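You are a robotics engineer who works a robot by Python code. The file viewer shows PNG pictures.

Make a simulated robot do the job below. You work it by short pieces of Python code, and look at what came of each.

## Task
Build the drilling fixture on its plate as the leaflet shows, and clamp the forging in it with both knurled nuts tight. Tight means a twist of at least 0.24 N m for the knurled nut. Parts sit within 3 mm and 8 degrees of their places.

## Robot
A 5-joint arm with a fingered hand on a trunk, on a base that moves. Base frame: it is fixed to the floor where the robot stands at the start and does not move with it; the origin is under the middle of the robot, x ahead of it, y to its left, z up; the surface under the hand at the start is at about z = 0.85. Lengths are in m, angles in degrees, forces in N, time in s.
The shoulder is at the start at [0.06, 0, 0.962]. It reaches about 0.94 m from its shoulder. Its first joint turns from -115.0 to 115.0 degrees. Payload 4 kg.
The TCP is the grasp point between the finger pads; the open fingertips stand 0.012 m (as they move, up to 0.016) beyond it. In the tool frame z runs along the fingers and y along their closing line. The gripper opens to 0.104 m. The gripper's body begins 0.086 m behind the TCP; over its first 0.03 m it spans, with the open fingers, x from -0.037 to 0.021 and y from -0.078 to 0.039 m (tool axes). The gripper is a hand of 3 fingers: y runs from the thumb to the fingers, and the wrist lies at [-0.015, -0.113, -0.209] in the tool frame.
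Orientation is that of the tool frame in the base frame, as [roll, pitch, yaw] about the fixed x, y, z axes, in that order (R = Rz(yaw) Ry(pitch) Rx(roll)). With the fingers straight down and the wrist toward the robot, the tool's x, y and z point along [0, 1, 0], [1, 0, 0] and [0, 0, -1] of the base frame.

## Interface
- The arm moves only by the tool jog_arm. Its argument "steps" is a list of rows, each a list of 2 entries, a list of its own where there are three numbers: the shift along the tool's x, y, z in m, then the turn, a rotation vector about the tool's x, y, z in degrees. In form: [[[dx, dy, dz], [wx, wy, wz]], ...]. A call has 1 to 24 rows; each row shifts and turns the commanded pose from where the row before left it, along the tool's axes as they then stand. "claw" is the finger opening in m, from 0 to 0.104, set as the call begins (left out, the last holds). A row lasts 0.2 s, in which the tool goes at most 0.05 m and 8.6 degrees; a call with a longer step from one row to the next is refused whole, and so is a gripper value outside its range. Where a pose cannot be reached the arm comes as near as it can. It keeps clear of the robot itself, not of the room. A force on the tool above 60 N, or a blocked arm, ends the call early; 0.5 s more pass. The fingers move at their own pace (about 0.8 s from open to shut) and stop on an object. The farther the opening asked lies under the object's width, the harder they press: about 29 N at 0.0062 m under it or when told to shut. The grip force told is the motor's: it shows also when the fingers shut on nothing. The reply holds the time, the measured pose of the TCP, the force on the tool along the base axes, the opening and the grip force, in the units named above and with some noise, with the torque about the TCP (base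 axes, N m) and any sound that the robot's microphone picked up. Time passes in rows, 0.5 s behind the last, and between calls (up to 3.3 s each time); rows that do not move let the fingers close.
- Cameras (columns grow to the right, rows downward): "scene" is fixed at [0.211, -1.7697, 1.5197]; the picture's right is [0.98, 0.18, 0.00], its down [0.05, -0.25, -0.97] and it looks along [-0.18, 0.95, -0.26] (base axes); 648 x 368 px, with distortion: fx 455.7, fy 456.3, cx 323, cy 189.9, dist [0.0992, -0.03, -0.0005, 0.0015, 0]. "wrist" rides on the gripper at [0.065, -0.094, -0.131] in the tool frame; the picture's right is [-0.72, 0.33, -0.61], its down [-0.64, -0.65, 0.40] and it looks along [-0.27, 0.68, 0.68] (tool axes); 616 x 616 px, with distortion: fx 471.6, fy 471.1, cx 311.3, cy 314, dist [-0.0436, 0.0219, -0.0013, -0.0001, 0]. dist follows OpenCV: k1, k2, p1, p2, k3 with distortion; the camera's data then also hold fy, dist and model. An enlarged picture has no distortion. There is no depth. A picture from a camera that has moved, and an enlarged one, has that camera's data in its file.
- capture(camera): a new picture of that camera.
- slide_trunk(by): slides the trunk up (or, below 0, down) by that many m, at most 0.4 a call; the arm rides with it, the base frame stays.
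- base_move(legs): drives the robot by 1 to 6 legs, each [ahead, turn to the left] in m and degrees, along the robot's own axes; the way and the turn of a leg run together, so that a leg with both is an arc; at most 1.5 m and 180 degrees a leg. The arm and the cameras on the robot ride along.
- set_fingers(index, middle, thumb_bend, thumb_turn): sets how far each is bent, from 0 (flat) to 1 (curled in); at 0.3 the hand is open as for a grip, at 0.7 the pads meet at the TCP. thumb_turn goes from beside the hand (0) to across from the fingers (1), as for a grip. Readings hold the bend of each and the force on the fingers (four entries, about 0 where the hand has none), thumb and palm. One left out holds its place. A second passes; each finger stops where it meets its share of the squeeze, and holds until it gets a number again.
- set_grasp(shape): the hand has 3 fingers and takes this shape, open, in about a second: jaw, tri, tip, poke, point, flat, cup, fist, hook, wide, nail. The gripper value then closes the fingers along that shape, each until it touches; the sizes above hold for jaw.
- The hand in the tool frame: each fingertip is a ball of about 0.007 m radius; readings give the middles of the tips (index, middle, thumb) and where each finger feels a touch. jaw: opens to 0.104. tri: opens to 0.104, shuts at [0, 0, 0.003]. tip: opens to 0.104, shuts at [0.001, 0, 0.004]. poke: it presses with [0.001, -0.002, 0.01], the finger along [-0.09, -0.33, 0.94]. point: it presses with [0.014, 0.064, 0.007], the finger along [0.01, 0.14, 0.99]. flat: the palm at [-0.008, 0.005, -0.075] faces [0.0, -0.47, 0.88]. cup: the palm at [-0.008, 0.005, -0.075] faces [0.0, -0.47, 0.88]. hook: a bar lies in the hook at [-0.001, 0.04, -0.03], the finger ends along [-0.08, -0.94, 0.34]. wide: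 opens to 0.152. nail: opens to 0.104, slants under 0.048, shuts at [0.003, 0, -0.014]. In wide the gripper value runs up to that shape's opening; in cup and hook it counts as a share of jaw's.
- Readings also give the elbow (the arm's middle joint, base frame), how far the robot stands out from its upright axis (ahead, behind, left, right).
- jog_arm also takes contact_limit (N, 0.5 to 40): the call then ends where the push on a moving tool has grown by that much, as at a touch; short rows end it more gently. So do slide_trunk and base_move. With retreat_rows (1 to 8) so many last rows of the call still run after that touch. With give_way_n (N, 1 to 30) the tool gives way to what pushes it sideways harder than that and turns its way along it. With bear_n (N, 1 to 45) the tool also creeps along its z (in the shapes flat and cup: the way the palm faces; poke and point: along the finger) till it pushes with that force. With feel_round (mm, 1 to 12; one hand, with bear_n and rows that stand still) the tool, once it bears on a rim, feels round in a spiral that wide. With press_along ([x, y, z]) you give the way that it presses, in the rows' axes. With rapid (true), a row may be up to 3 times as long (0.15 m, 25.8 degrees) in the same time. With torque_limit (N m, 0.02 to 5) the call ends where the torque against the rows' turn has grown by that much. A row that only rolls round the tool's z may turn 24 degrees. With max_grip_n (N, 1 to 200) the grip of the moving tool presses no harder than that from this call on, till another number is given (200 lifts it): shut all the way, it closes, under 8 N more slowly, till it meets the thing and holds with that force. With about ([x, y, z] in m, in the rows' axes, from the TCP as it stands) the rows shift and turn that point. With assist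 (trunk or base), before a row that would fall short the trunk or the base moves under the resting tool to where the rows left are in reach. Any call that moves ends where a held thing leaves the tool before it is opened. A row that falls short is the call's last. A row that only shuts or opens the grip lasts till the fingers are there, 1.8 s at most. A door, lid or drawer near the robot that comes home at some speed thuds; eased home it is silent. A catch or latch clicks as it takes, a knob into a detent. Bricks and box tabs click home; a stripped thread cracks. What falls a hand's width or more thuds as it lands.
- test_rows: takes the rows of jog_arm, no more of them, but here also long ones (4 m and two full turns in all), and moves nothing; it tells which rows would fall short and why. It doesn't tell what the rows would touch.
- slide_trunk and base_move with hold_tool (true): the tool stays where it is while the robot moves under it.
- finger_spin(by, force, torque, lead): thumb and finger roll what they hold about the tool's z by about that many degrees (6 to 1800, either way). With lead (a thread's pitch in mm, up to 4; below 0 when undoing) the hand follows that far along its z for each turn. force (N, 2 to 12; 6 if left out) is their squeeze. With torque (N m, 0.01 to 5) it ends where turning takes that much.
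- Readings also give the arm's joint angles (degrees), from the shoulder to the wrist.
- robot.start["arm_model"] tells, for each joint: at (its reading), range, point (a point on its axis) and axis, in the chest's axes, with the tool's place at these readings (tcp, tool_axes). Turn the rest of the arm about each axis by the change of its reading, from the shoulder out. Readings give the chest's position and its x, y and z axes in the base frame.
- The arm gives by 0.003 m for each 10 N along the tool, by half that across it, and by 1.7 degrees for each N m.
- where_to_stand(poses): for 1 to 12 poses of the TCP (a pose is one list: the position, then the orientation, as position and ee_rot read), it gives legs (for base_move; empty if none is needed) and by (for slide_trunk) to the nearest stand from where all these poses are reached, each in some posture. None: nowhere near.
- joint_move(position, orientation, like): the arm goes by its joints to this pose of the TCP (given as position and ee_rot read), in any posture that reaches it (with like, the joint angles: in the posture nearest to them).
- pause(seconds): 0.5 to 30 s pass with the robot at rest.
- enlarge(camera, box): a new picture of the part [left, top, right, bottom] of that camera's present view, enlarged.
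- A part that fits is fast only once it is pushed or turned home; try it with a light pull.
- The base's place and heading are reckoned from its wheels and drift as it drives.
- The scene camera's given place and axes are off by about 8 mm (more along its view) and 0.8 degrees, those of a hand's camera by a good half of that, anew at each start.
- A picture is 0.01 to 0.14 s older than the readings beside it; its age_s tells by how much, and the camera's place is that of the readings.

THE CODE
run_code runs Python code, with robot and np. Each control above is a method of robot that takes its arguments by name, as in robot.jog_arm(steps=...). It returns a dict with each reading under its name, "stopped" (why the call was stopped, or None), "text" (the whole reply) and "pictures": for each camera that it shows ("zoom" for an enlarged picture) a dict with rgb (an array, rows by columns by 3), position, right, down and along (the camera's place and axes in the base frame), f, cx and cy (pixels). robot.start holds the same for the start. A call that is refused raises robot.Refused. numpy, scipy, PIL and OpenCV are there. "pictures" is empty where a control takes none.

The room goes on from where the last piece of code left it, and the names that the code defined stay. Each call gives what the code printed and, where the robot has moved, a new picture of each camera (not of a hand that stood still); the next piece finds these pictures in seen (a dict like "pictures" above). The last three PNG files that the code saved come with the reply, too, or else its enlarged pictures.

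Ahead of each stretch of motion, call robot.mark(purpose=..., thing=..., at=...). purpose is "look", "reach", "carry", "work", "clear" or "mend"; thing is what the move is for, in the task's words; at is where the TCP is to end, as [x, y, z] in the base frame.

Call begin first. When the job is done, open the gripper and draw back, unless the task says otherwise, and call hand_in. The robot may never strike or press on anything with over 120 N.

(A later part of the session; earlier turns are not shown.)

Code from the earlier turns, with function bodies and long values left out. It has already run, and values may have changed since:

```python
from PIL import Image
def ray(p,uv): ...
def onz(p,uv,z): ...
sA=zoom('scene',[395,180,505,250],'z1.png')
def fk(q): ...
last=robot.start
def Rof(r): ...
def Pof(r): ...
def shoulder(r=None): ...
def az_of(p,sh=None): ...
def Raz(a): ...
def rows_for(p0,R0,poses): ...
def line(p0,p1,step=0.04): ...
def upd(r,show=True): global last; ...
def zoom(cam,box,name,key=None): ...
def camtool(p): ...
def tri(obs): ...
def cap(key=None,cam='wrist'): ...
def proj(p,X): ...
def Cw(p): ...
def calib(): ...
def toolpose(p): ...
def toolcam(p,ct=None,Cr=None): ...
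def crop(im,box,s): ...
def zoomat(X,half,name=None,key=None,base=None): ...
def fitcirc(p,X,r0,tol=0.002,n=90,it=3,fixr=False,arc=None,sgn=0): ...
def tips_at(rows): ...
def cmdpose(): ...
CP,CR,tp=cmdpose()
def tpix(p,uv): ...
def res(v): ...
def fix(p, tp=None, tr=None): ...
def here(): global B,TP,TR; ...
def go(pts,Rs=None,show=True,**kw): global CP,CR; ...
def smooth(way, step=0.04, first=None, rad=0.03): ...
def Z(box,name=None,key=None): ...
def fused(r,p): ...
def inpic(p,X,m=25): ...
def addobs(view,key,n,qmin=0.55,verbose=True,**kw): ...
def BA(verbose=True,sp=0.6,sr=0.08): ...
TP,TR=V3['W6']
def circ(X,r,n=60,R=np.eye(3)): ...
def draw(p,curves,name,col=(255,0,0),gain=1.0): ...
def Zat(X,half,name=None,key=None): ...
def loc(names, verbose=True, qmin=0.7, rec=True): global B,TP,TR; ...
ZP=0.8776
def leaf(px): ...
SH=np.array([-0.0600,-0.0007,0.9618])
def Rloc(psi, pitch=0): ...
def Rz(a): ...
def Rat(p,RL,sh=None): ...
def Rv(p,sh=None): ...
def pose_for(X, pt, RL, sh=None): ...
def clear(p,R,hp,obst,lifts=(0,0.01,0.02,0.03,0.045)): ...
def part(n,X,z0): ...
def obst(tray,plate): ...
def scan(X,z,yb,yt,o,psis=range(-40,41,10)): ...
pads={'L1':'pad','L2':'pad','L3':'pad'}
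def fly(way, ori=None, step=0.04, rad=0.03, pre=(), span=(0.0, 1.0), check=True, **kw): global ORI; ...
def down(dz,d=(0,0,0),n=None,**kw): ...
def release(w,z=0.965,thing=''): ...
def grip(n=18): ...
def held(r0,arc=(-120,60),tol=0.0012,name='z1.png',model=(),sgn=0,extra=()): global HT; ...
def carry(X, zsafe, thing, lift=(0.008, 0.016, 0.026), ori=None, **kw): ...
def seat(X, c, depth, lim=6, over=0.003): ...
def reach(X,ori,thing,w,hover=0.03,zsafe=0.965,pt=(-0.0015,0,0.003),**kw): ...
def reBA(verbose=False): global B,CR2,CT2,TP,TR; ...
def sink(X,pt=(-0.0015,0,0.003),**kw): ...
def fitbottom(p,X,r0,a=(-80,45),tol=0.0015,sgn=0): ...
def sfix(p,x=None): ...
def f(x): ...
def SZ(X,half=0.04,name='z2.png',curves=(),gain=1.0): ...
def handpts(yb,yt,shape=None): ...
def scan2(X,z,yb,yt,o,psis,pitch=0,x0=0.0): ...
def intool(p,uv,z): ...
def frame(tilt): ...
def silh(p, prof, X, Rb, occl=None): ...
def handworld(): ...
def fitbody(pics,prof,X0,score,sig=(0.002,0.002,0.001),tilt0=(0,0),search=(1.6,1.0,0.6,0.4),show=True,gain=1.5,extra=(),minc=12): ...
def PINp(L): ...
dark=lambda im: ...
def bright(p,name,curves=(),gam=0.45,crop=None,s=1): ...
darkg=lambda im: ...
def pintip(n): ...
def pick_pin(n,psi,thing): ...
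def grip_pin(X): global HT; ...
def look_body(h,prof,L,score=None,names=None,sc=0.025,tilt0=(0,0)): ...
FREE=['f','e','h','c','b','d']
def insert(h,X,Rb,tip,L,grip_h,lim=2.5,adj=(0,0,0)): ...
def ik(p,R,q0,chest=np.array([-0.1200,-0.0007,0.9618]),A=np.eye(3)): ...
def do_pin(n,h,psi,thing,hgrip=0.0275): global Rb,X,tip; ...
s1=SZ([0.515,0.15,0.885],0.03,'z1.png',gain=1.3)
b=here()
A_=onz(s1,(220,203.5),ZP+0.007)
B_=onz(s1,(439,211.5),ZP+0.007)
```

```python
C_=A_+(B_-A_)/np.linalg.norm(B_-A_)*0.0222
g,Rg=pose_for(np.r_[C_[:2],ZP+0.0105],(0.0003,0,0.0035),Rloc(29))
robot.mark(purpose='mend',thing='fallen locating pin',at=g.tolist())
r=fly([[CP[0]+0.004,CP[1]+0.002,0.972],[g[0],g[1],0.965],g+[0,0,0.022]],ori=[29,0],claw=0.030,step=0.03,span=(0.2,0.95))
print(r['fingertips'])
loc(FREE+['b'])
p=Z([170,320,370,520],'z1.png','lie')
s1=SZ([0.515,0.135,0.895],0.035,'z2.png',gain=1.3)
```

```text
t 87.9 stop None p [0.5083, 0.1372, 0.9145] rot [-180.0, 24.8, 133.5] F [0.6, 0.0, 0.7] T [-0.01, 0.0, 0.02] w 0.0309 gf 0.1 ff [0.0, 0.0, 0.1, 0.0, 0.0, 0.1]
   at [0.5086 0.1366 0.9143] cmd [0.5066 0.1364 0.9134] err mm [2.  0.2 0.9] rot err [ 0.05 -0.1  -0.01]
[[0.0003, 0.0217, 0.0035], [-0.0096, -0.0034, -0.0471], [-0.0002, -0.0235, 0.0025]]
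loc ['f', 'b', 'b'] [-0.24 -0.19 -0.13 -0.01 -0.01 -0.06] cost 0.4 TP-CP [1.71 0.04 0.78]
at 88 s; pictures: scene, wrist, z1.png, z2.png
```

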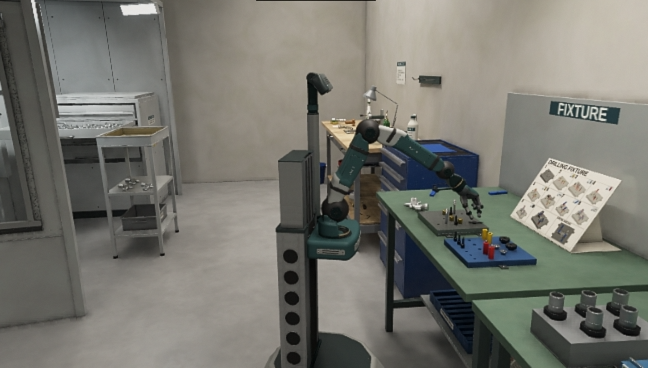

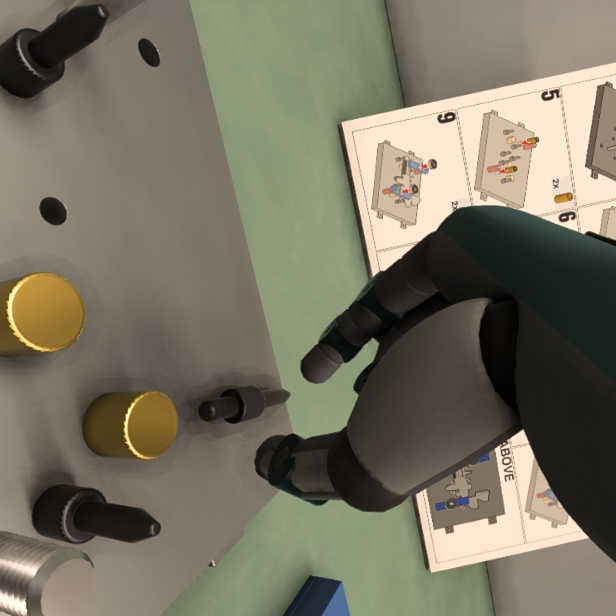

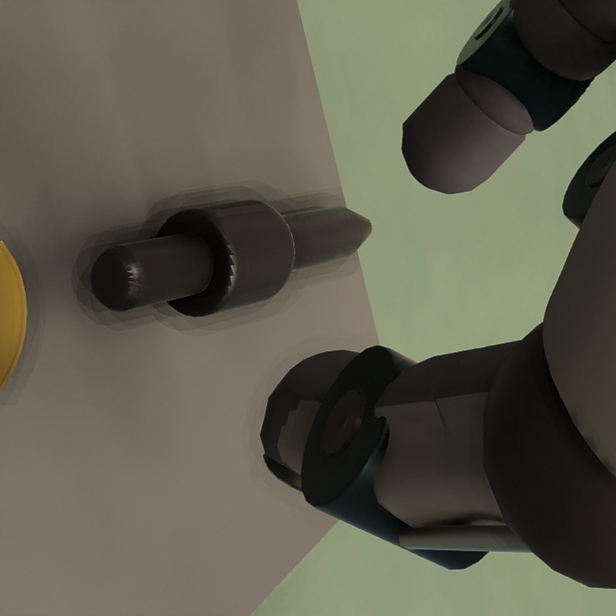

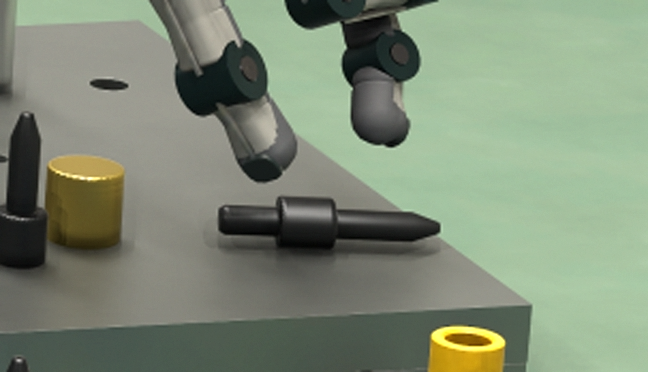

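```python
A_,e1=tri([(p,(112,277)),(s1,(220,219))]);B_,e2=tri([(p,(369,227)),(s1,(439,227))]);print(A_,B_,e1,e2,np.linalg.norm(A_-B_),np.degrees(np.arctan2(*(B_-A_)[1::-1])))
C_=A_+(B_-A_)/np.linalg.norm(B_-A_)*0.0222;print(C_,B['position'])
e=TP-CP
poses=[pose_for(np.r_[C_[:2],ZP+0.0108]-e*[0.6,0.6,0.3],(0.0003,-0.0007,0.0035),Rloc(ps)) for ps in [29,25,21,17,13,9,5,1,-3,-7,-11,-15,-19,-23,-27,-30,-33,-36,-38.5,-41,-43]]
rows=rows_for(*poses[0],poses[1:]);print([round(np.linalg.norm(r[1]),1) for r in rows])
print(robot.test_rows(steps=rows_for(CP,CR,poses))['text'])
o=obst(['yel1','yel2','nut1'],{**pads,'g':'pin','d':'pin'})
print([ (round(clear(p_,R_,handpts(18,18),o,(0,))[0]*1000),round(((p_+handpts(18,18)[:,:3]@R_.T)[:,2]-handpts(18,18)[:,3]).min()*1000-ZP*1000,1)) for p_,R_ in poses[::2]])
```

```text
[0.4857 0.1374 0.8842] [0.5416 0.1376 0.8845] [0.00026729901427277787, 0.00026729901427295074] [0.00043277713547171807, 0.0004327771354711045] 0.055916287156105825 0.27918919730791897
[0.5079 0.1375 0.8843] [0.3551 0.1538 1.0102]
[np.float64(6.0), np.float64(5.8), np.float64(5.6), np.float64(5.5), np.float64(5.4), np.float64(5.3), np.float64(5.3), np.float64(5.3), np.float64(5.3), np.float64(5.3), np.float64(5.4), np.float64(5.4), np.float64(5.6), np.float64(5.8), np.float64(4.5), np.float64(4.7), np.float64(5.0), np.float64(4.5), np.float64(4.8), np.float64(4.2)]
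every row is in reach
fingertips at the last pose, as now bent (base frame): [[0.526, 0.125, 0.888], [0.482, 0.104, 0.918], [0.488, 0.15, 0.889]]
[(17, np.float64(1.1)), (18, np.float64(0.8)), (18, np.float64(0.7)), (17, np.float64(0.6)), (17, np.float64(0.6)), (16, np.float64(0.6)), (15, np.float64(0.6)), (14, np.float64(0.8)), (13, np.float64(0.9)), (11, np.float64(1.2)), (8, np.float64(1.5))]
at 88 s; pictures: scene, wrist
```

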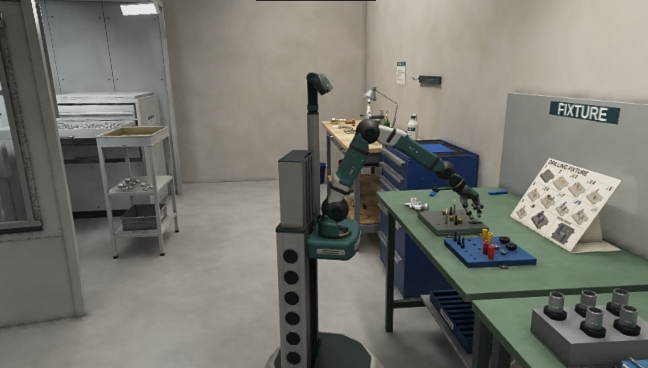

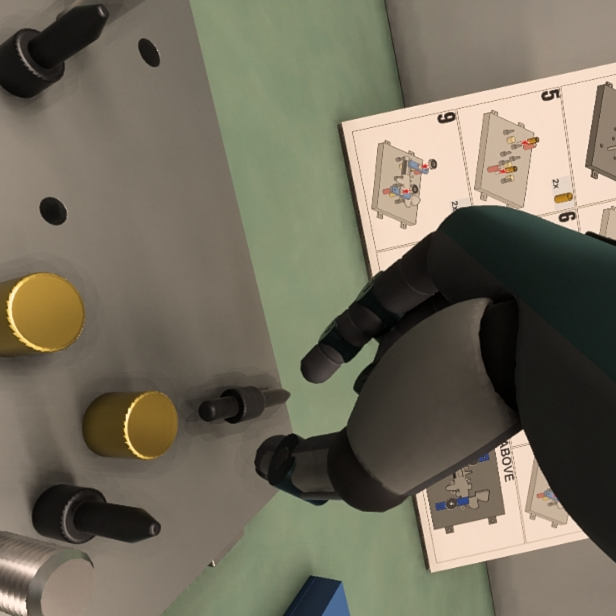

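```python
pp=[CP+(poses[0][0]-CP)*[1,1,t] for t in (0.5,1.0)]
r=go(pp,[Rat(q_,Rloc(29)) for q_ in pp],contact_limit=4)
r=go([poses[0][0]]+[q_[0] for q_ in poses[1:]],[poses[0][1]]+[q_[1] for q_ in poses[1:]],claw=0.022);ORI=[-43,0]
print(r['fingertips'],r.get('touch'))
p=Z([200,300,420,520],'z1.png')
s1=SZ([0.515,0.135,0.895],0.035,'z2.png',gain=1.3)
```

```text
t 89.3 stop None p [0.5053, 0.1382, 0.8913] rot [179.9, 24.7, 133.5] F [0.4, -0.3, -0.6] T [-0.03, 0.0, 0.0] w 0.0309 gf 0.0 ff [0.1, 0.1, 0.1, 0.0, 0.0, 0.1]
   at [0.5063 0.1383 0.8915] cmd [0.5066 0.1388 0.8915] err mm [-0.3 -0.5  0.1] rot err [0.04 0.03 0.19]
t 94.2 stop None p [0.5066, 0.1342, 0.8907] rot [-179.9, -44.6, 56.7] F [-0.5, 0.7, 1.3] T [-0.02, -0.01, 0.03] w 0.0212 gf 0.1 ff [0.0, 0.1, 0.0, 0.0, 0.1, 0.0]
   at [0.5067 0.1343 0.8909] cmd [0.506  0.1348 0.8904] err mm [ 0.7 -0.5  0.5] rot err [ 0.05 -0.06  0.1 ]
[[0.0008, 0.0194, 0.0042], [-0.0087, -0.0044, -0.0467], [0.0002, -0.0184, 0.0031]] None
at 94 s; pictures: scene, wrist, z1.png, z2.png
```

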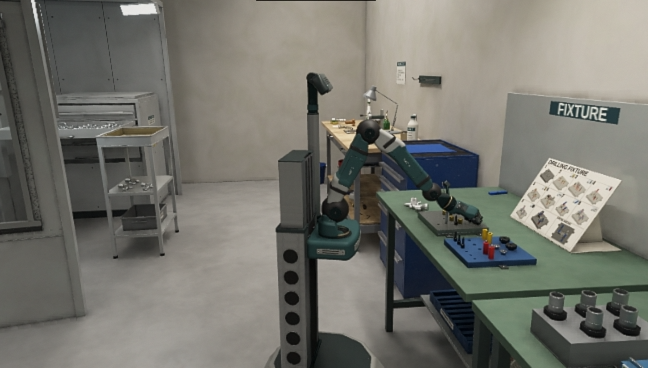

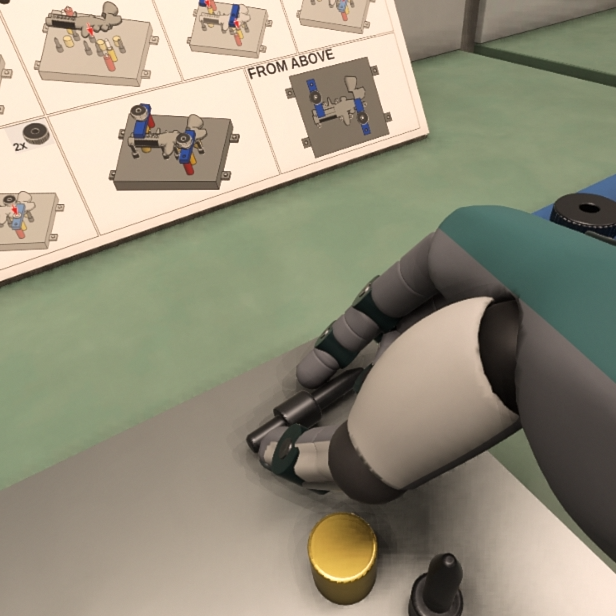

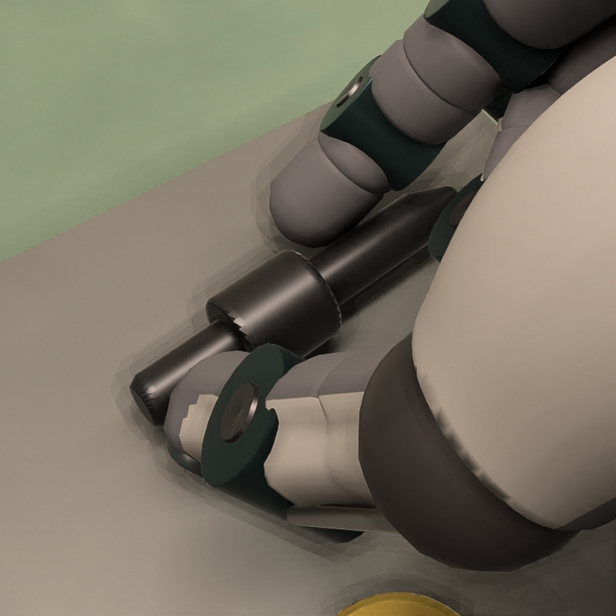

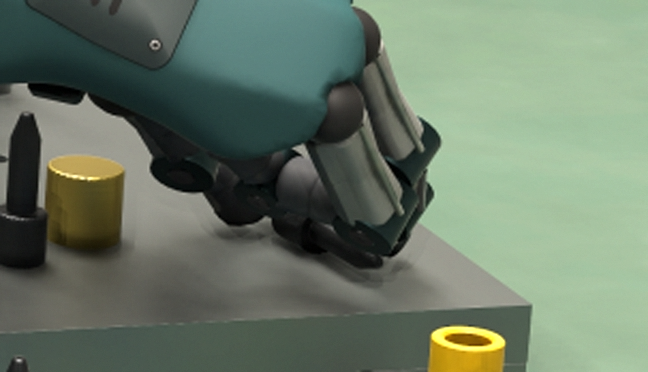

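```python
A_=onz(p,(143,403),ZP+0.007);B_=onz(p,(456,193),ZP+0.007);print(A_,B_,np.linalg.norm(A_-B_),np.degrees(np.arctan2(*(B_-A_)[1::-1])),np.degrees(az_of(B_,SH)))
print(onz(s1,(381,262),ZP+0.007))
```

```text
[0.5001 0.1576 0.8846] [0.5218 0.106  0.8846] 0.056021454703484026 -67.22825688455904 8.974369386645618
[0.5221 0.1056 0.8846]
at 94 s; pictures: none, as the robot has not moved
```

```python
EA=(B_-A_)/np.linalg.norm(B_-A_);G_=A_+EA*0.0435
g,Rg=pose_for(np.r_[G_[:2],ZP+0.0095],(0.0003,-0.0005,0.0035),Rloc(14))
robot.mark(purpose='mend',thing='fallen locating pin',at=g.tolist())
r=fly([g+[0,0,0.018]],pre=[CP+[0,0,0.009],CP+[0,0,0.019]],ori=[14,0],step=0.01)
print(r['fingertips'])
loc(FREE)
p=Z([170,320,370,520],'z1.png','lie')
draw(p,[np.array([A_,B_]),circ(G_,0.002)],'z1.png',gain=1.4)
s1=SZ([0.515,0.135,0.895],0.035,'z2.png',[np.array([A_,B_])],gain=1.3)
```

```text
Traceback (most recent call last):
  File "code71", line 5, in <module>
    r=fly([g+[0,0,0.018]],pre=[CP+[0,0,0.009],CP+[0,0,0.019]],ori=[14,0],step=0.01)
  File "code31", line 18, in fly
    assert step>0.002
           ^^^^^^^^^^
AssertionError
at 94 s; pictures: none, as the robot has not moved
```

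```python
def swing(p1,ori,pre=(),post=(),maxdeg=7.5,**kw):
    global ORI
    start=np.array(pre[-1] if len(pre) else CP);R0=Rat(start,Rloc(*ORI))
    for n in range(1,24):
        ps=[start+(np.array(p1)-start)*(i+1)/n for i in range(n)]
        Rs=[Rat(q_,Rloc(*(np.array(ORI)+(np.array(ori)-np.array(ORI))*(i+1)/n))) for i,q_ in enumerate(ps)]
        rows=rows_for(start,R0,list(zip(ps,Rs)))
        if max(np.linalg.norm(r[1]) for r in rows)<maxdeg and max(np.linalg.norm(r[0]) for r in rows)<0.04: break
    allp=list(pre)+ps+list(post);allR=[Rat(q_,Rloc(*ORI)) for q_ in pre]+Rs+[Rat(q_,Rloc(*ori)) for q_ in post]
    t=robot.test_rows(steps=rows_for(CP,CR,list(zip(allp,allR))))['text'];assert t.startswith('every row'),t
    r=go(allp,allR,**kw);ORI=list(ori);return r
r=swing(g+[0,0,0.019],[14,0],pre=[CP+[0,0,0.009],CP+[0,0,0.019]],maxdeg=8.3)
print(r['fingertips'])
loc(FREE)
p=Z([170,320,370,520],'z1.png','lie')
draw(p,[np.array([A_,B_]),circ(G_,0.002)],'z1.png',gain=1.4)
s1=SZ([0.515,0.135,0.895],0.035,'z2.png',[np.array([A_,B_])],gain=1.3)
```

```text
t 97.9 stop None p [0.5159, 0.1187, 0.9111] rot [-179.9, 10.8, 115.2] F [0.4, 0.2, 1.3] T [0.02, -0.02, -0.01] w 0.0212 gf 0.0 ff [0.0, 0.0, 0.0, 0.0, 0.0, 0.1]
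   at [0.5169 0.1184 0.9104] cmd [0.5172 0.118  0.9096] err mm [-0.3  0.3  0.8] rot err [0.12 0.06 0.08]
[[0.0008, 0.0194, 0.0042], [-0.0087, -0.0044, -0.0467], [0.0002, -0.0184, 0.0031]]
no landmarks
at 98 s; pictures: scene, wrist, z1.png, z2.png
```

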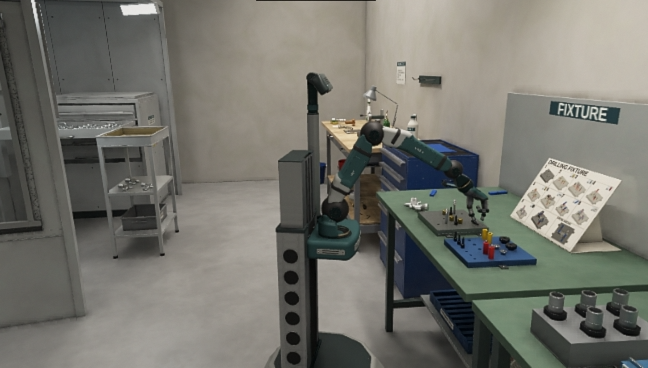

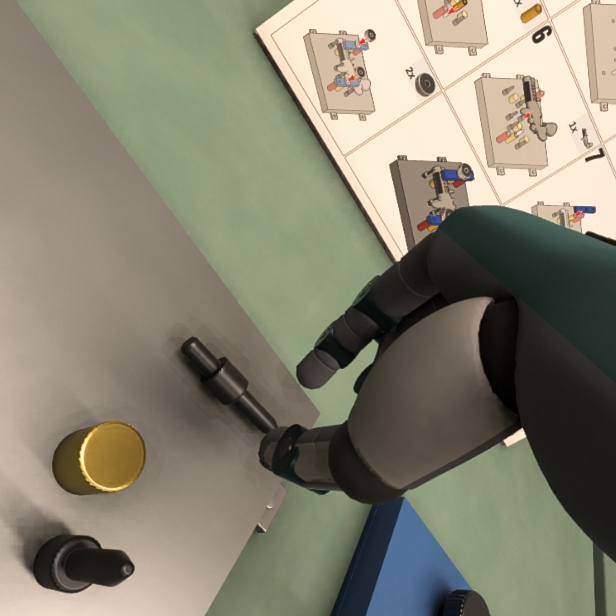

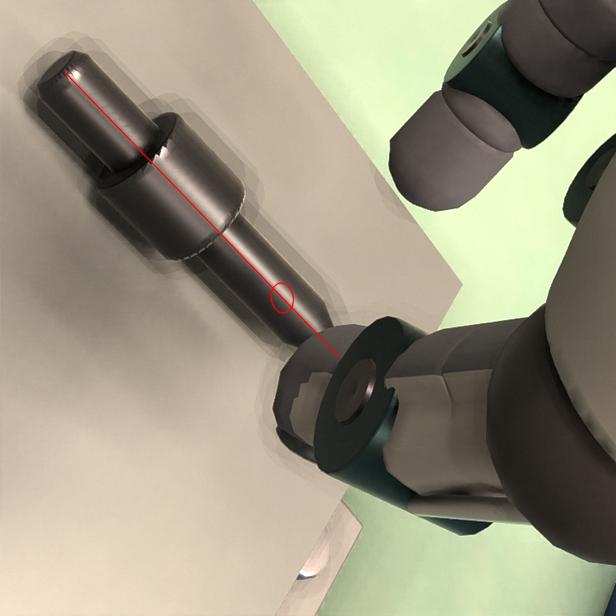

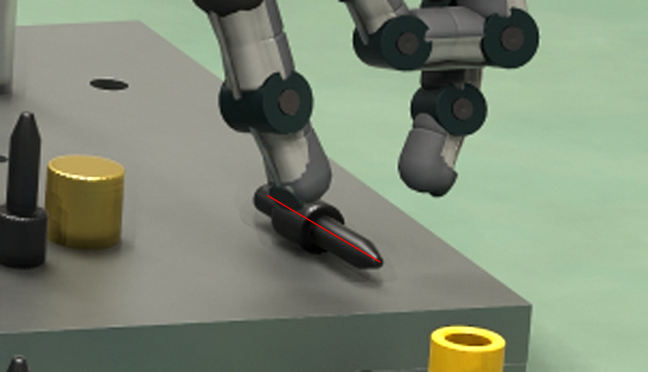

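```python
r=sink(np.r_[G_[:2],ZP+0.008],pt=(0.0003,-0.0003,0.0035),contact_limit=2)
print('ball height',(TP+TR@[0,0,0.0035])[2]-ZP)
r=grip(2)
p=Z([170,320,370,520],'z1.png','lie')
s1=SZ([0.515,0.135,0.895],0.035,'z2.png',gain=1.3)
```

```text
sink [  0.1  -0.4 -21.3]
t 99.5 stop stopped in row 2: the force on the tool changed by as much as was asked; the commanded pose now lies on the row's line, as far along as the tool got p [0.517, 0.1188, 0.8909] rot [-179.9, 10.7, 115.2] F [0.3, -0.1, 0.6] T [0.0, -0.01, 0.01] w 0.0244 gf 0.0 ff [0.1, 0.1, 0.1, 0.0, 0.1, 0.0]
   at [0.5176 0.1187 0.8909] cmd [0.5172 0.1182 0.8919] err mm [ 0.4  0.5 -1. ] rot err [0.15 0.08 0.04]
ball height 0.00987228586558464
t 101.0 stop None p [0.5169, 0.1187, 0.8912] rot [-179.9, 10.7, 115.2] F [-0.5, -0.3, 0.2] T [-0.01, 0.02, 0.0] w 0.0053 gf 1.8 ff [1.1, 0.1, 0.1, 0.0, 1.3, 0.0]
   at [0.5175 0.1186 0.8911] cmd [0.5172 0.1182 0.8919] err mm [ 0.3  0.4 -0.9] rot err [0.15 0.08 0.04]
   tips [[0.0013, 0.0078, 0.0043], [-0.0091, -0.004, -0.0508], [-0.0001, -0.0096, 0.003]] touch [[0.0018, 0.0019, 0.0061], None, [0.0008, -0.0045, 0.0064]]
at 101 s; pictures: scene, wrist, z1.png, z2.png
```

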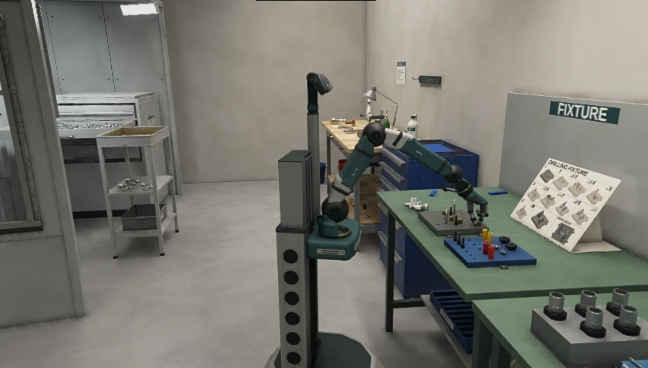

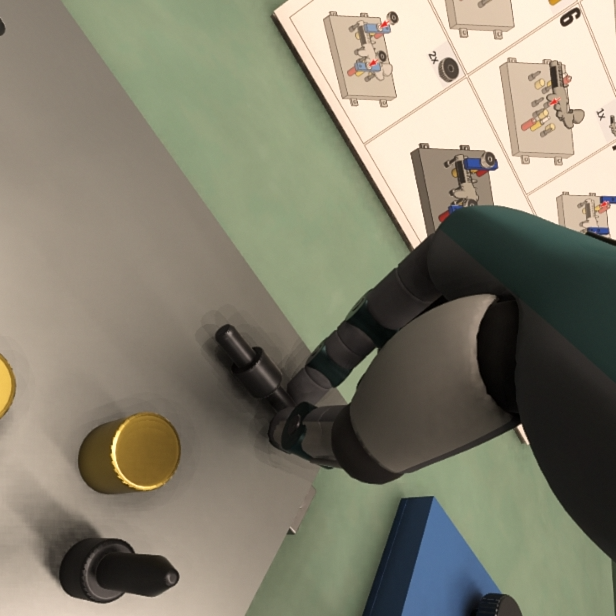

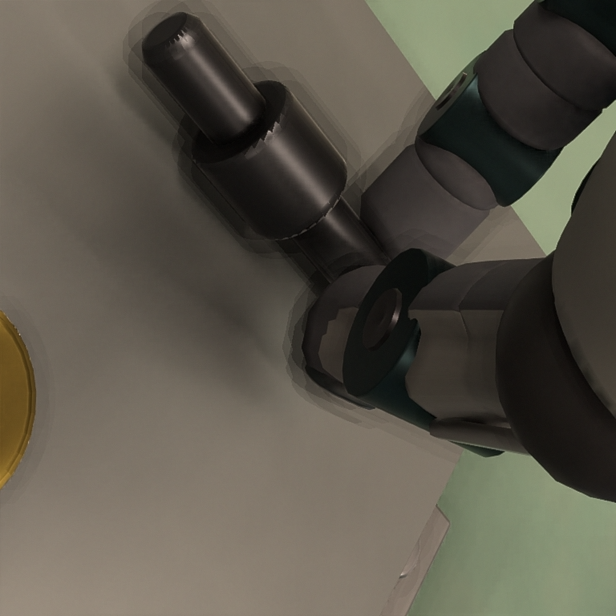

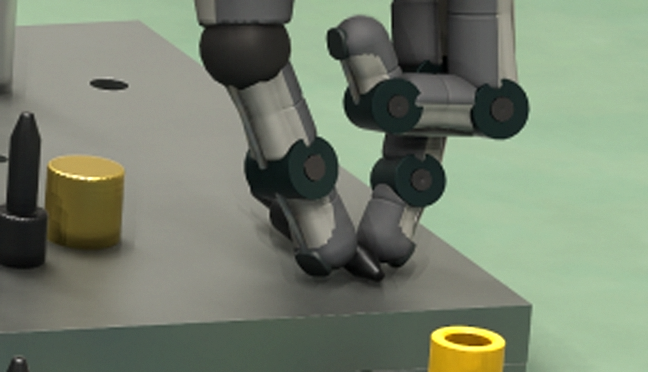

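```python
pe=Z([220,450,386,616],None);bright(pe,'z1.png',[np.array([[0.3518,0.039,ZP],[0.5575,0.0953,ZP]])[0]+np.outer(np.linspace(0.6,1,30),[0.2057,0.0563,0])],gam=0.7)
print(onz(s1,(529,305),ZP))
t=onz(s1,(379,277),ZP+0.002);print(t)
```

```text
[0.558  0.0964 0.8776]
[0.5222 0.1081 0.8796]
at 101 s; pictures: z1.png
```

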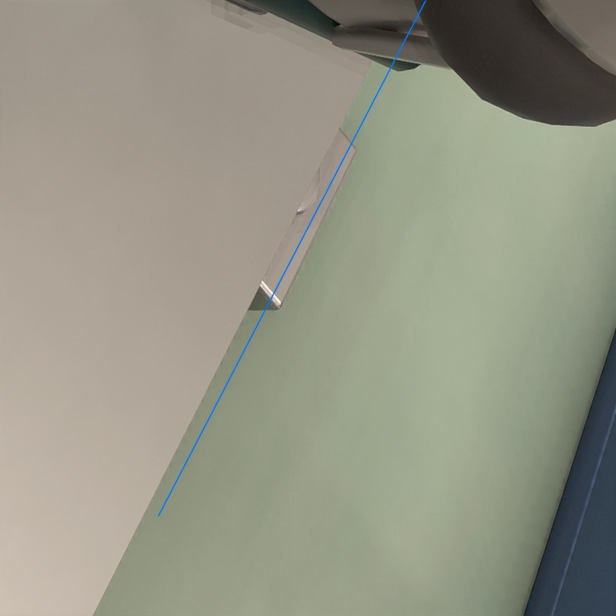

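```python
E1=onz(pe,(373,62),ZP);E2=onz(pe,(93,616),ZP);print(E1,E2,np.degrees(np.arctan2(*(E1-E2)[1::-1])))
ed=(E1-E2)/np.linalg.norm(E1-E2);en=np.array([ed[1],-ed[0],0])
pc=TP+TR@[0.001,-0.001,0.006];dist=(E1-pc)@en;print('to edge',dist)
mv=EA*(dist+0.0098)/(EA@en);mv[2]=0;print(mv)
robot.mark(purpose='mend',thing='fallen locating pin',at=(CP+mv).tolist())
pts=[CP+[0,0,0.0025]]+[CP+mv*t+[0,0,0.0035] for t in (0.15,0.35,0.55,0.75,0.9,1.0)]
r=go(pts,[Rat(q_,Rloc(*ORI)) for q_ in pts],max_grip_n=3);print(r['fingertips'],r.get('touch'))
p=Z([170,300,390,520],'z1.png','lie')
s1=SZ([0.525,0.10,0.89],0.035,'z2.png',gain=1.3)
```

```text
[0.5248 0.089  0.8776] [0.4653 0.0714 0.8776] 16.502446523949466
to edge 0.030174918346724408
[ 0.0156 -0.0371  0.    ]
t 102.3 stop stopped in row 5: the held thing left the tool; the commanded pose is now the measured one p [0.5217, 0.1091, 0.8942] rot [-179.9, 10.7, 114.2] F [-0.1, 0.3, 0.6] T [0.01, -0.04, 0.0] w 0.0002 gf 2.9 ff [0.0, 0.1, 0.0, 0.0, 0.0, 0.0]
   at [0.5215 0.1081 0.8946] cmd [0.5207 0.1086 0.8952] err mm [ 0.8 -0.5 -0.5] rot err [ 0.03 -0.07 -0.03]
[[0.0017, 0.0032, 0.0043], [-0.0095, -0.003, -0.0486], [0.0004, -0.0049, 0.0024]] None
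at 102 s; pictures: scene, wrist, z1.png, z2.png
```

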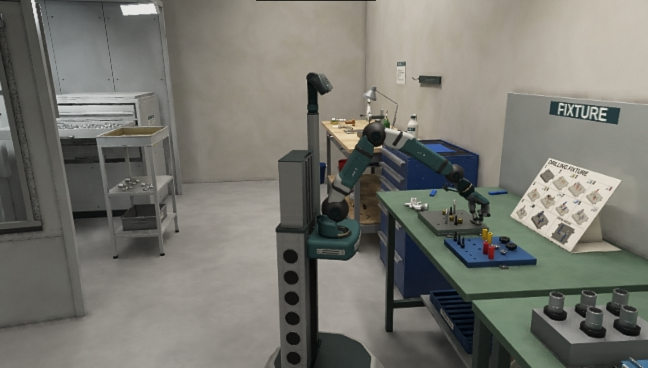

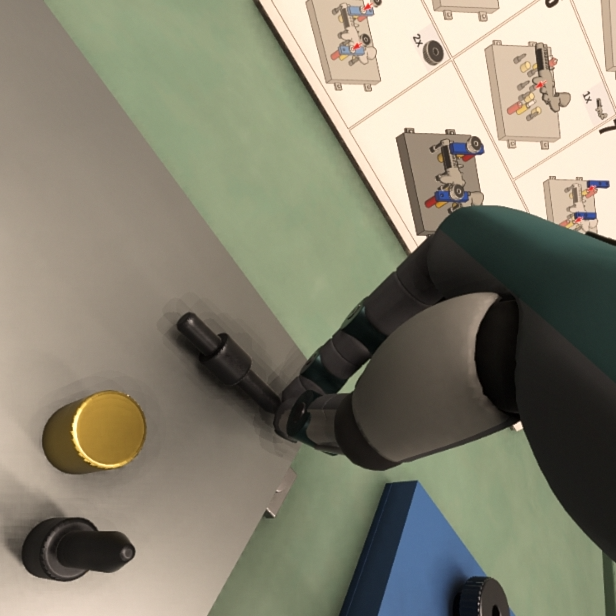

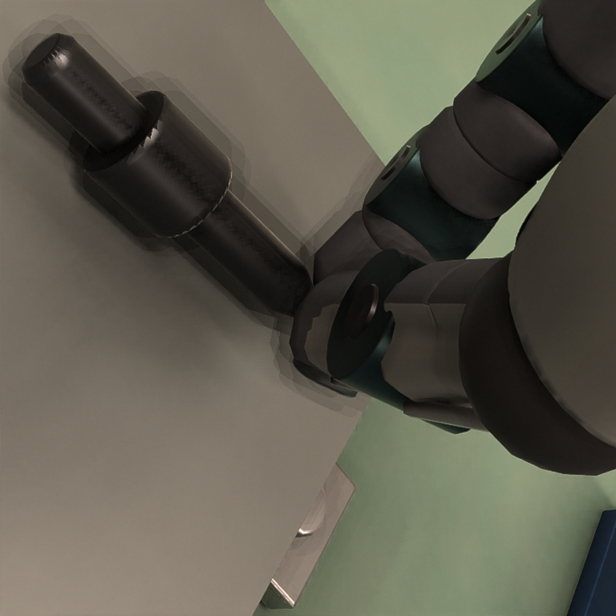

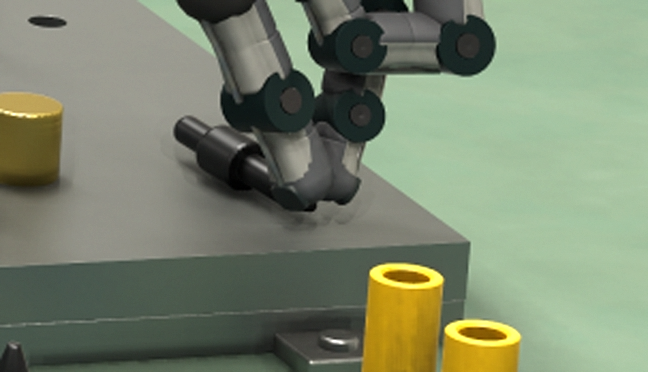

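```python
robot.mark(purpose='mend',thing='fallen locating pin',at=(CP+[0,0,0.003]).tolist())
r=go([CP+[0,0,0.003]],[Rat(CP,Rloc(*ORI))],claw=0.027)
p=Z([150,290,390,530],'z1.png','lie')
draw(p,[np.array([A_,B_])],'z1.png',gain=1.4)
s1=SZ([0.525,0.10,0.89],0.035,'z2.png',[np.array([A_,B_])],gain=1.3)
```

```text
t 103.0 stop None p [0.5212, 0.109, 0.8987] rot [-179.9, 10.7, 114.2] F [-0.9, 0.0, 0.4] T [0.01, 0.0, -0.01] w 0.0128 gf 0.1 ff [0.0, 0.1, 0.0, 0.0, 0.0, 0.0]
   at [0.5215 0.1085 0.8979] cmd [0.5207 0.1086 0.8982] err mm [ 0.8 -0.1 -0.3] rot err [0.19 0.06 0.06]
at 103 s; pictures: scene, wrist, z1.png, z2.png
```

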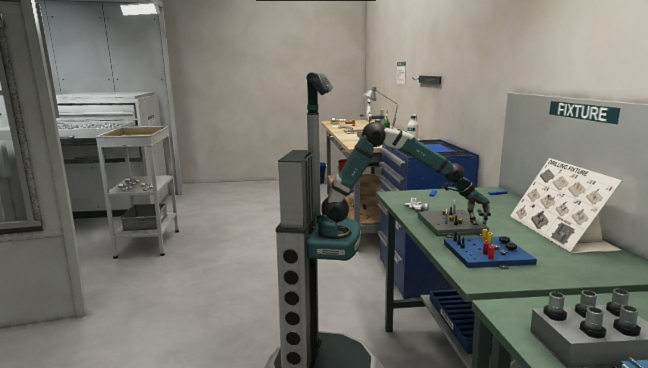

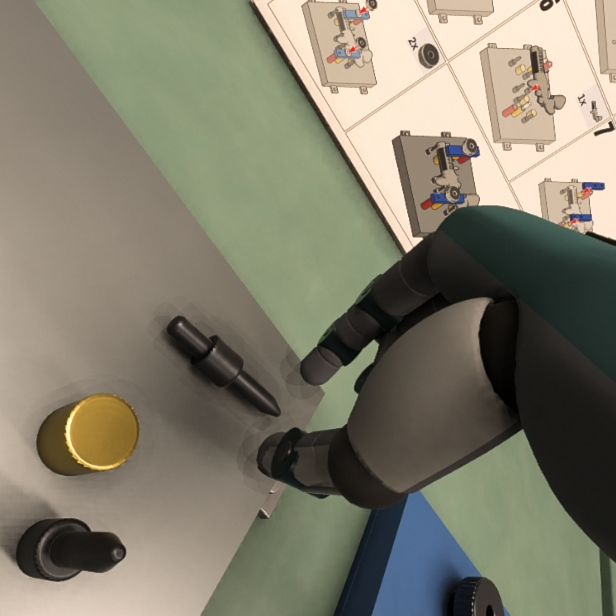

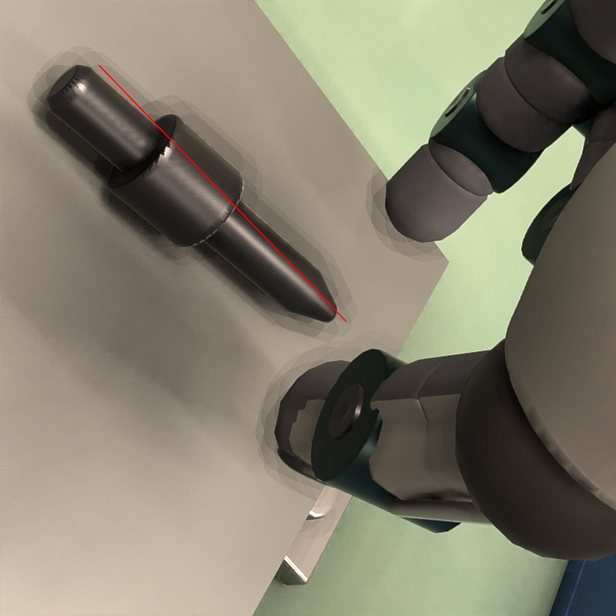

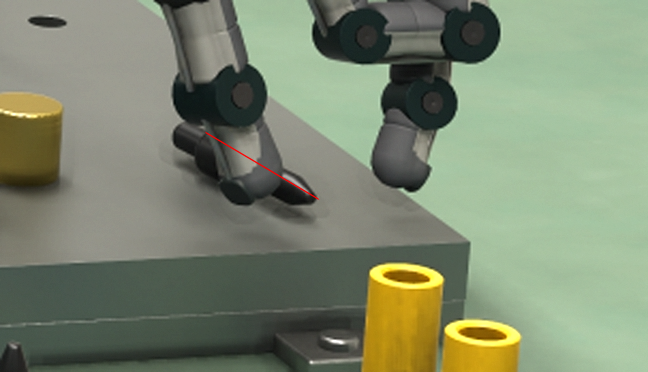

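```python
A_=onz(p,(68,86),ZP+0.007);B_=onz(p,(332,316),ZP+0.007);EA=(B_-A_)/np.linalg.norm(B_-A_);print(A_,B_,np.linalg.norm(A_-B_),np.degrees(np.arctan2(EA[1],EA[0])))
C_=A_+EA*0.0225
g,Rg=pose_for(np.r_[C_[:2],ZP+0.0098],(0.0006,-0.0005,0.0035),Rloc(16))
e=(TP-CP)*[0.5,0.5,0]
robot.mark(purpose='mend',thing='fallen locating pin',at=g.tolist())
r=swing(g-e+[0,0,0.005],[16,0],post=[g-e+[0,0,-0.001]],contact_limit=2)
print('ball height',(TP+TR@[0,0,0.0035])[2]-ZP, 'collar in tool',TR.T@(C_-TP))
r=grip(3.5)
p=Z([170,300,390,520],'z1.png','lie')
s1=SZ([0.525,0.10,0.89],0.035,'z2.png',gain=1.3)
```

```text
[0.4939 0.1566 0.8846] [0.5196 0.1079 0.8846] 0.05501610984339301 -62.167963722305586
t 105.6 stop stopped in row 2: the force on the tool changed by as much as was asked; the commanded pose now lies on the row's line, as far along as the tool got p [0.5048, 0.1375, 0.891] rot [-179.9, 12.4, 119.5] F [-0.2, 0.1, 0.3] T [0.02, -0.03, 0.01] w 0.0289 gf 0.0 ff [0.1, 0.0, 0.0, 0.0, 0.0, 0.0]
   at [0.5045 0.1372 0.8912] cmd [0.5046 0.137  0.891 ] err mm [-0.1  0.2  0.2] rot err [0.14 0.1  0.15]
ball height 0.01013806487763469 collar in tool [ 0.001  -0.0002  0.0065]
t 107.3 stop None p [0.5049, 0.1374, 0.8913] rot [180.0, 12.4, 119.5] F [0.2, -0.6, 0.1] T [-0.02, 0.04, 0.01] w 0.0108 gf 3.6 ff [2.7, 0.0, 0.1, 0.1, 2.8, 0.0]
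   at [0.5048 0.1372 0.8917] cmd [0.5046 0.137  0.891 ] err mm [0.2 0.2 0.7] rot err [0.07 0.09 0.16]
   tips [[0.0012, 0.013, 0.004], [-0.0096, -0.0026, -0.0525], [-0.0001, -0.0109, 0.0031]] touch [[0.0013, 0.0083, 0.0049], None, [-0.0003, -0.005, 0.004]]
at 107 s; pictures: scene, wrist, z1.png, z2.png
```

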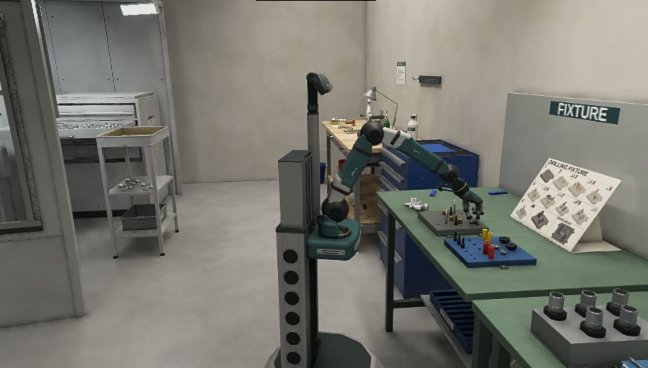

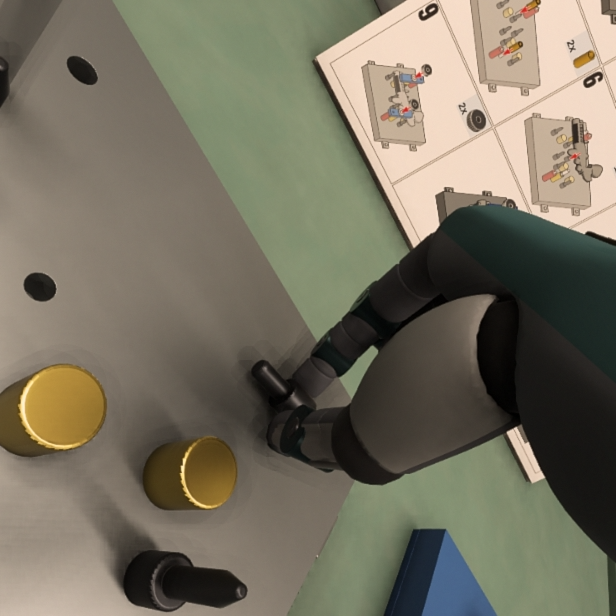

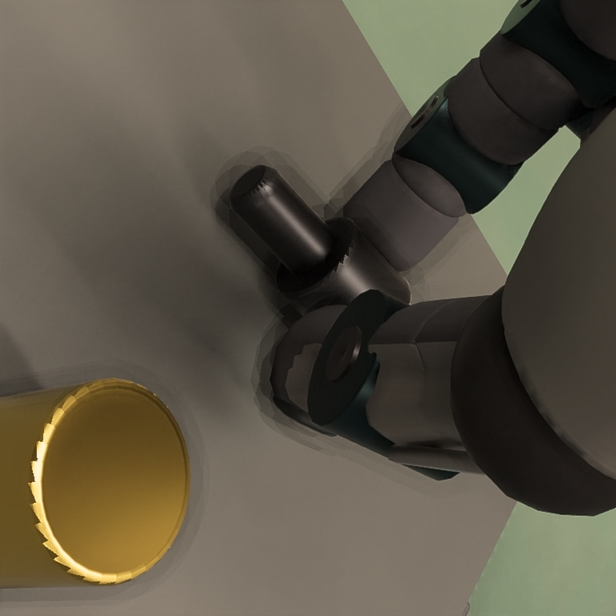

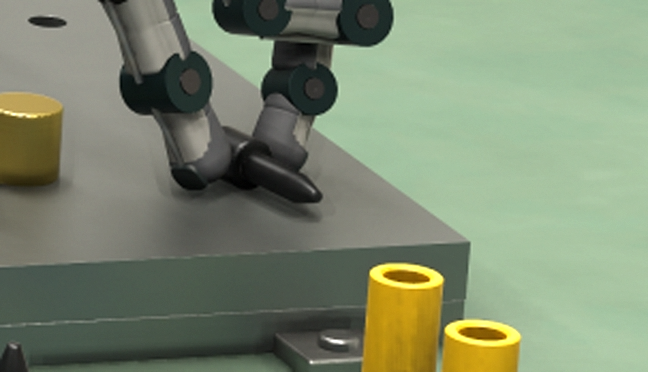

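```python
pc=TP+TR@[0.001,0.001,0.0065];dist=(E1-pc)@en;print('to edge',dist)
mv=en*(dist-0.0108)
robot.mark(purpose='mend',thing='fallen locating pin',at=(CP+mv).tolist())
pts=[CP+mv*0.04+[0,0,0.0015]]+[CP+mv*t+[0,0,0.002] for t in (0.2,0.4,0.6,0.8,0.95)]+[CP+mv]
r=go(pts,[Rat(q_,Rloc(*ORI)) for q_ in pts]);print(r['fingertips'],r.get('touch'))
p=Z([170,300,390,520],'z1.png','lie')
s1=SZ([0.525,0.09,0.89],0.035,'z2.png',gain=1.3)
```

```text
to edge 0.051722832006177825
t 109.2 stop None p [0.517, 0.0986, 0.892] rot [-179.9, 12.6, 115.7] F [-0.1, 0.4, 0.1] T [-0.02, 0.01, 0.02] w 0.0108 gf 3.5 ff [2.7, 0.0, 0.0, 0.0, 2.8, 0.1]
   at [0.5168 0.0979 0.8915] cmd [0.5162 0.0978 0.891 ] err mm [0.6 0.1 0.5] rot err [ 0.15 -0.1  -0.16]
[[0.0012, 0.013, 0.004], [-0.0081, -0.003, -0.0531], [-0.0001, -0.0109, 0.0031]] [[0.0012, 0.0074, 0.0048], None, [-0.0001, -0.0054, 0.004]]
at 109 s; pictures: scene, wrist, z1.png, z2.png
```

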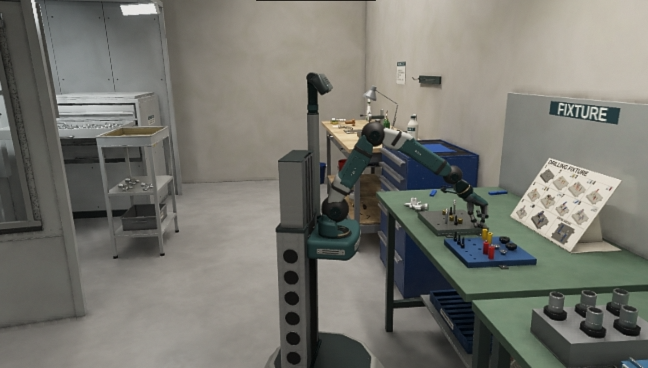

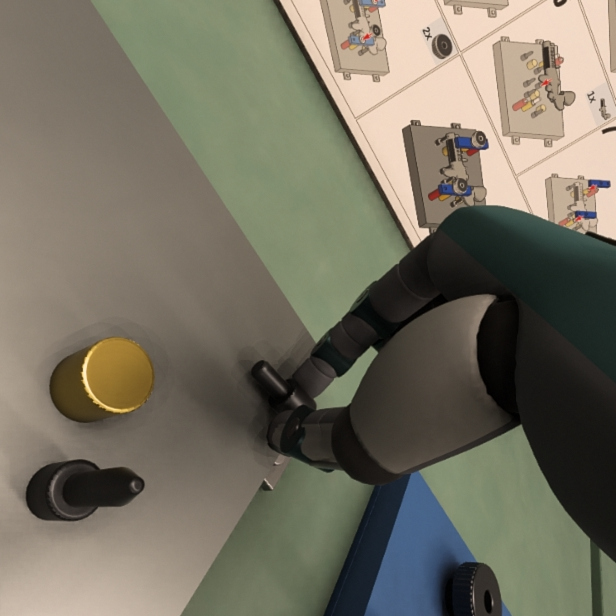

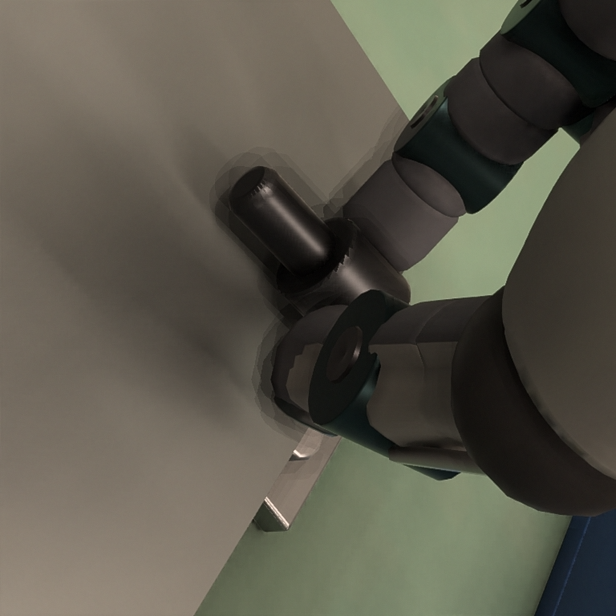

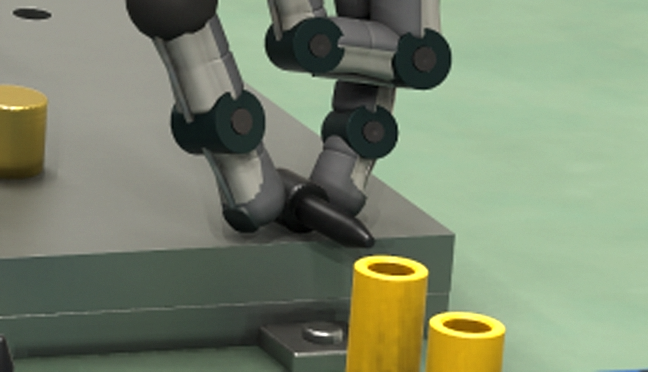

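```python
ax_=TR[:,1]*[1,1,0];ax_/=np.linalg.norm(ax_);EA=np.array([ax_[1],-ax_[0],0])
pc=TP+TR@[0.001,0.001,0.0065]
mv=EA*0.0205
robot.mark(purpose='mend',thing='fallen locating pin',at=(CP+mv).tolist())
pts=[CP.copy(),CP+mv*0.1+[0,0,0.002],CP+mv*0.6+[0,0,0.002],CP+mv+[0,0,0.001]]
r=go(pts,[Rat(q_,Rloc(*ORI)) for q_ in pts],claw=0.026);print(r['fingertips'],r.get('touch'))
p=Z([170,280,390,500],'z1.png','lie');draw(p,[np.array([pc-EA*0.0225,pc+EA*0.033]),np.array([E1+ed*0.03,E2])],'z1.png',gain=1.4)
s1=SZ([0.525,0.09,0.89],0.035,'z2.png',gain=1.3)
```

```text
t 111.2 stop None p [0.5262, 0.0803, 0.8935] rot [-179.8, 12.6, 113.7] F [-0.2, -0.2, -0.5] T [-0.02, -0.03, -0.02] w 0.0269 gf 0.1 ff [0.0, 0.0, 0.0, 0.0, 0.0, 0.0]
   at [0.5263 0.0794 0.8923] cmd [0.5251 0.0793 0.892 ] err mm [1.2 0.1 0.3] rot err [ 0.22 -0.08 -0.18]
[[0.0003, 0.0195, 0.0043], [-0.009, -0.0039, -0.0468], [-0.0003, -0.0211, 0.0022]] None
at 111 s; pictures: scene, wrist, z1.png, z2.png
```

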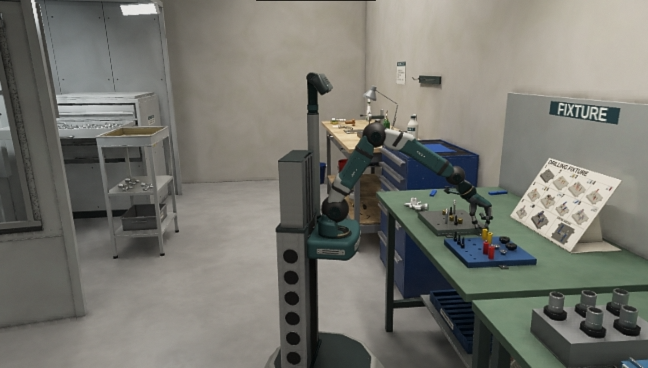

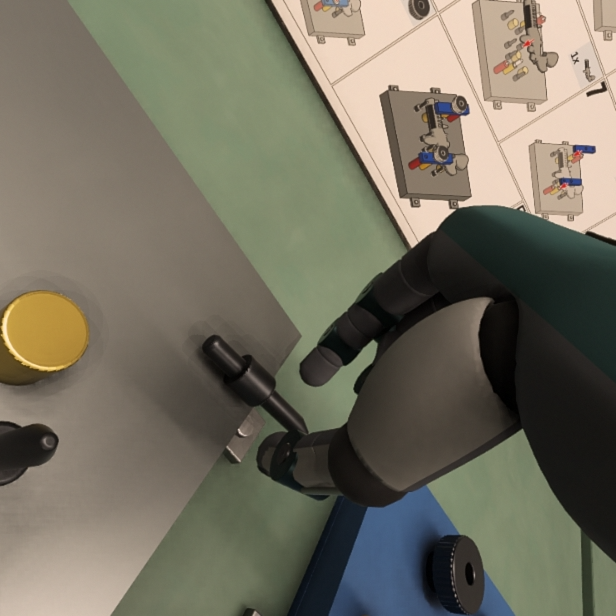

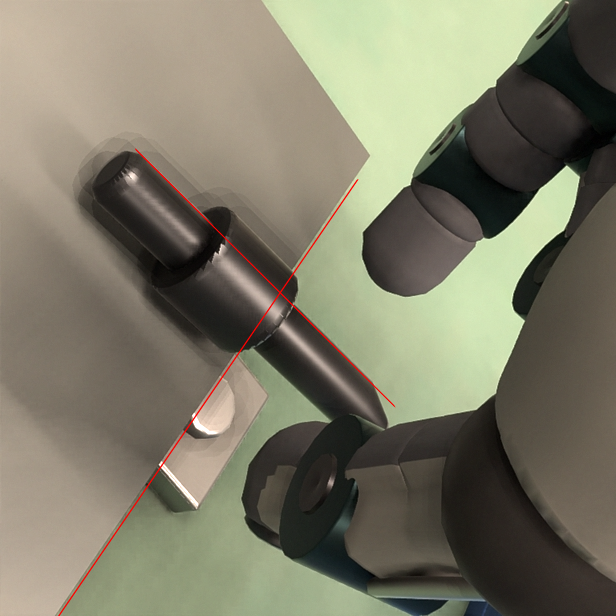

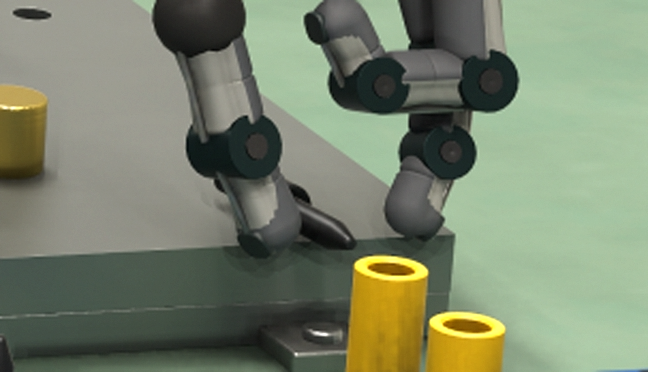

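```python
A_=onz(p,(113,172),ZP+0.007);B_=onz(p,(382,423),ZP+0.007);EA=(B_-A_)/np.linalg.norm(B_-A_);print(A_,B_,np.linalg.norm(A_-B_),np.degrees(np.arctan2(EA[1],EA[0])))
G_=A_+EA*0.0432;print('beyond edge',(G_-E1)@en)
r=sink(G_,pt=(0.0006,-0.0006,0.0034),contact_limit=2)
p=Z([170,280,390,500],'z1.png','lie');draw(p,[np.array([A_,B_]),np.array([E1+ed*0.03,E2])],'z1.png',gain=1.4)
print('G in tool',TR.T@(G_-TP),'ball h',(TP+TR@[0,0,0.0034])[2]-ZP)
s1=SZ([0.525,0.09,0.89],0.035,'z2.png',gain=1.3)
```

```text
[0.5036 0.1168 0.8846] [0.5288 0.0674 0.8846] 0.0554613153043054 -63.05478880465401
beyond edge 0.009798861018745464
   sink [-2.6 -0.7 -4.3]
t 111.7 stop None p [0.5235, 0.0794, 0.8884] rot [-179.8, 12.6, 113.7] F [0.9, 0.7, 0.8] T [-0.01, 0.02, 0.01] w 0.0269 gf 0.1 ff [0.0, 0.0, 0.1, 0.0, 0.0, 0.0]
   at [0.5236 0.0789 0.8887] cmd [0.5225 0.0786 0.8877] err mm [1.1 0.3 0.9] rot err [ 0.11 -0.13 -0.15]
G in tool [ 0.0005 -0.0006  0.004 ] ball h 0.0077372773532814465
at 112 s; pictures: scene, wrist, z1.png, z2.png
```

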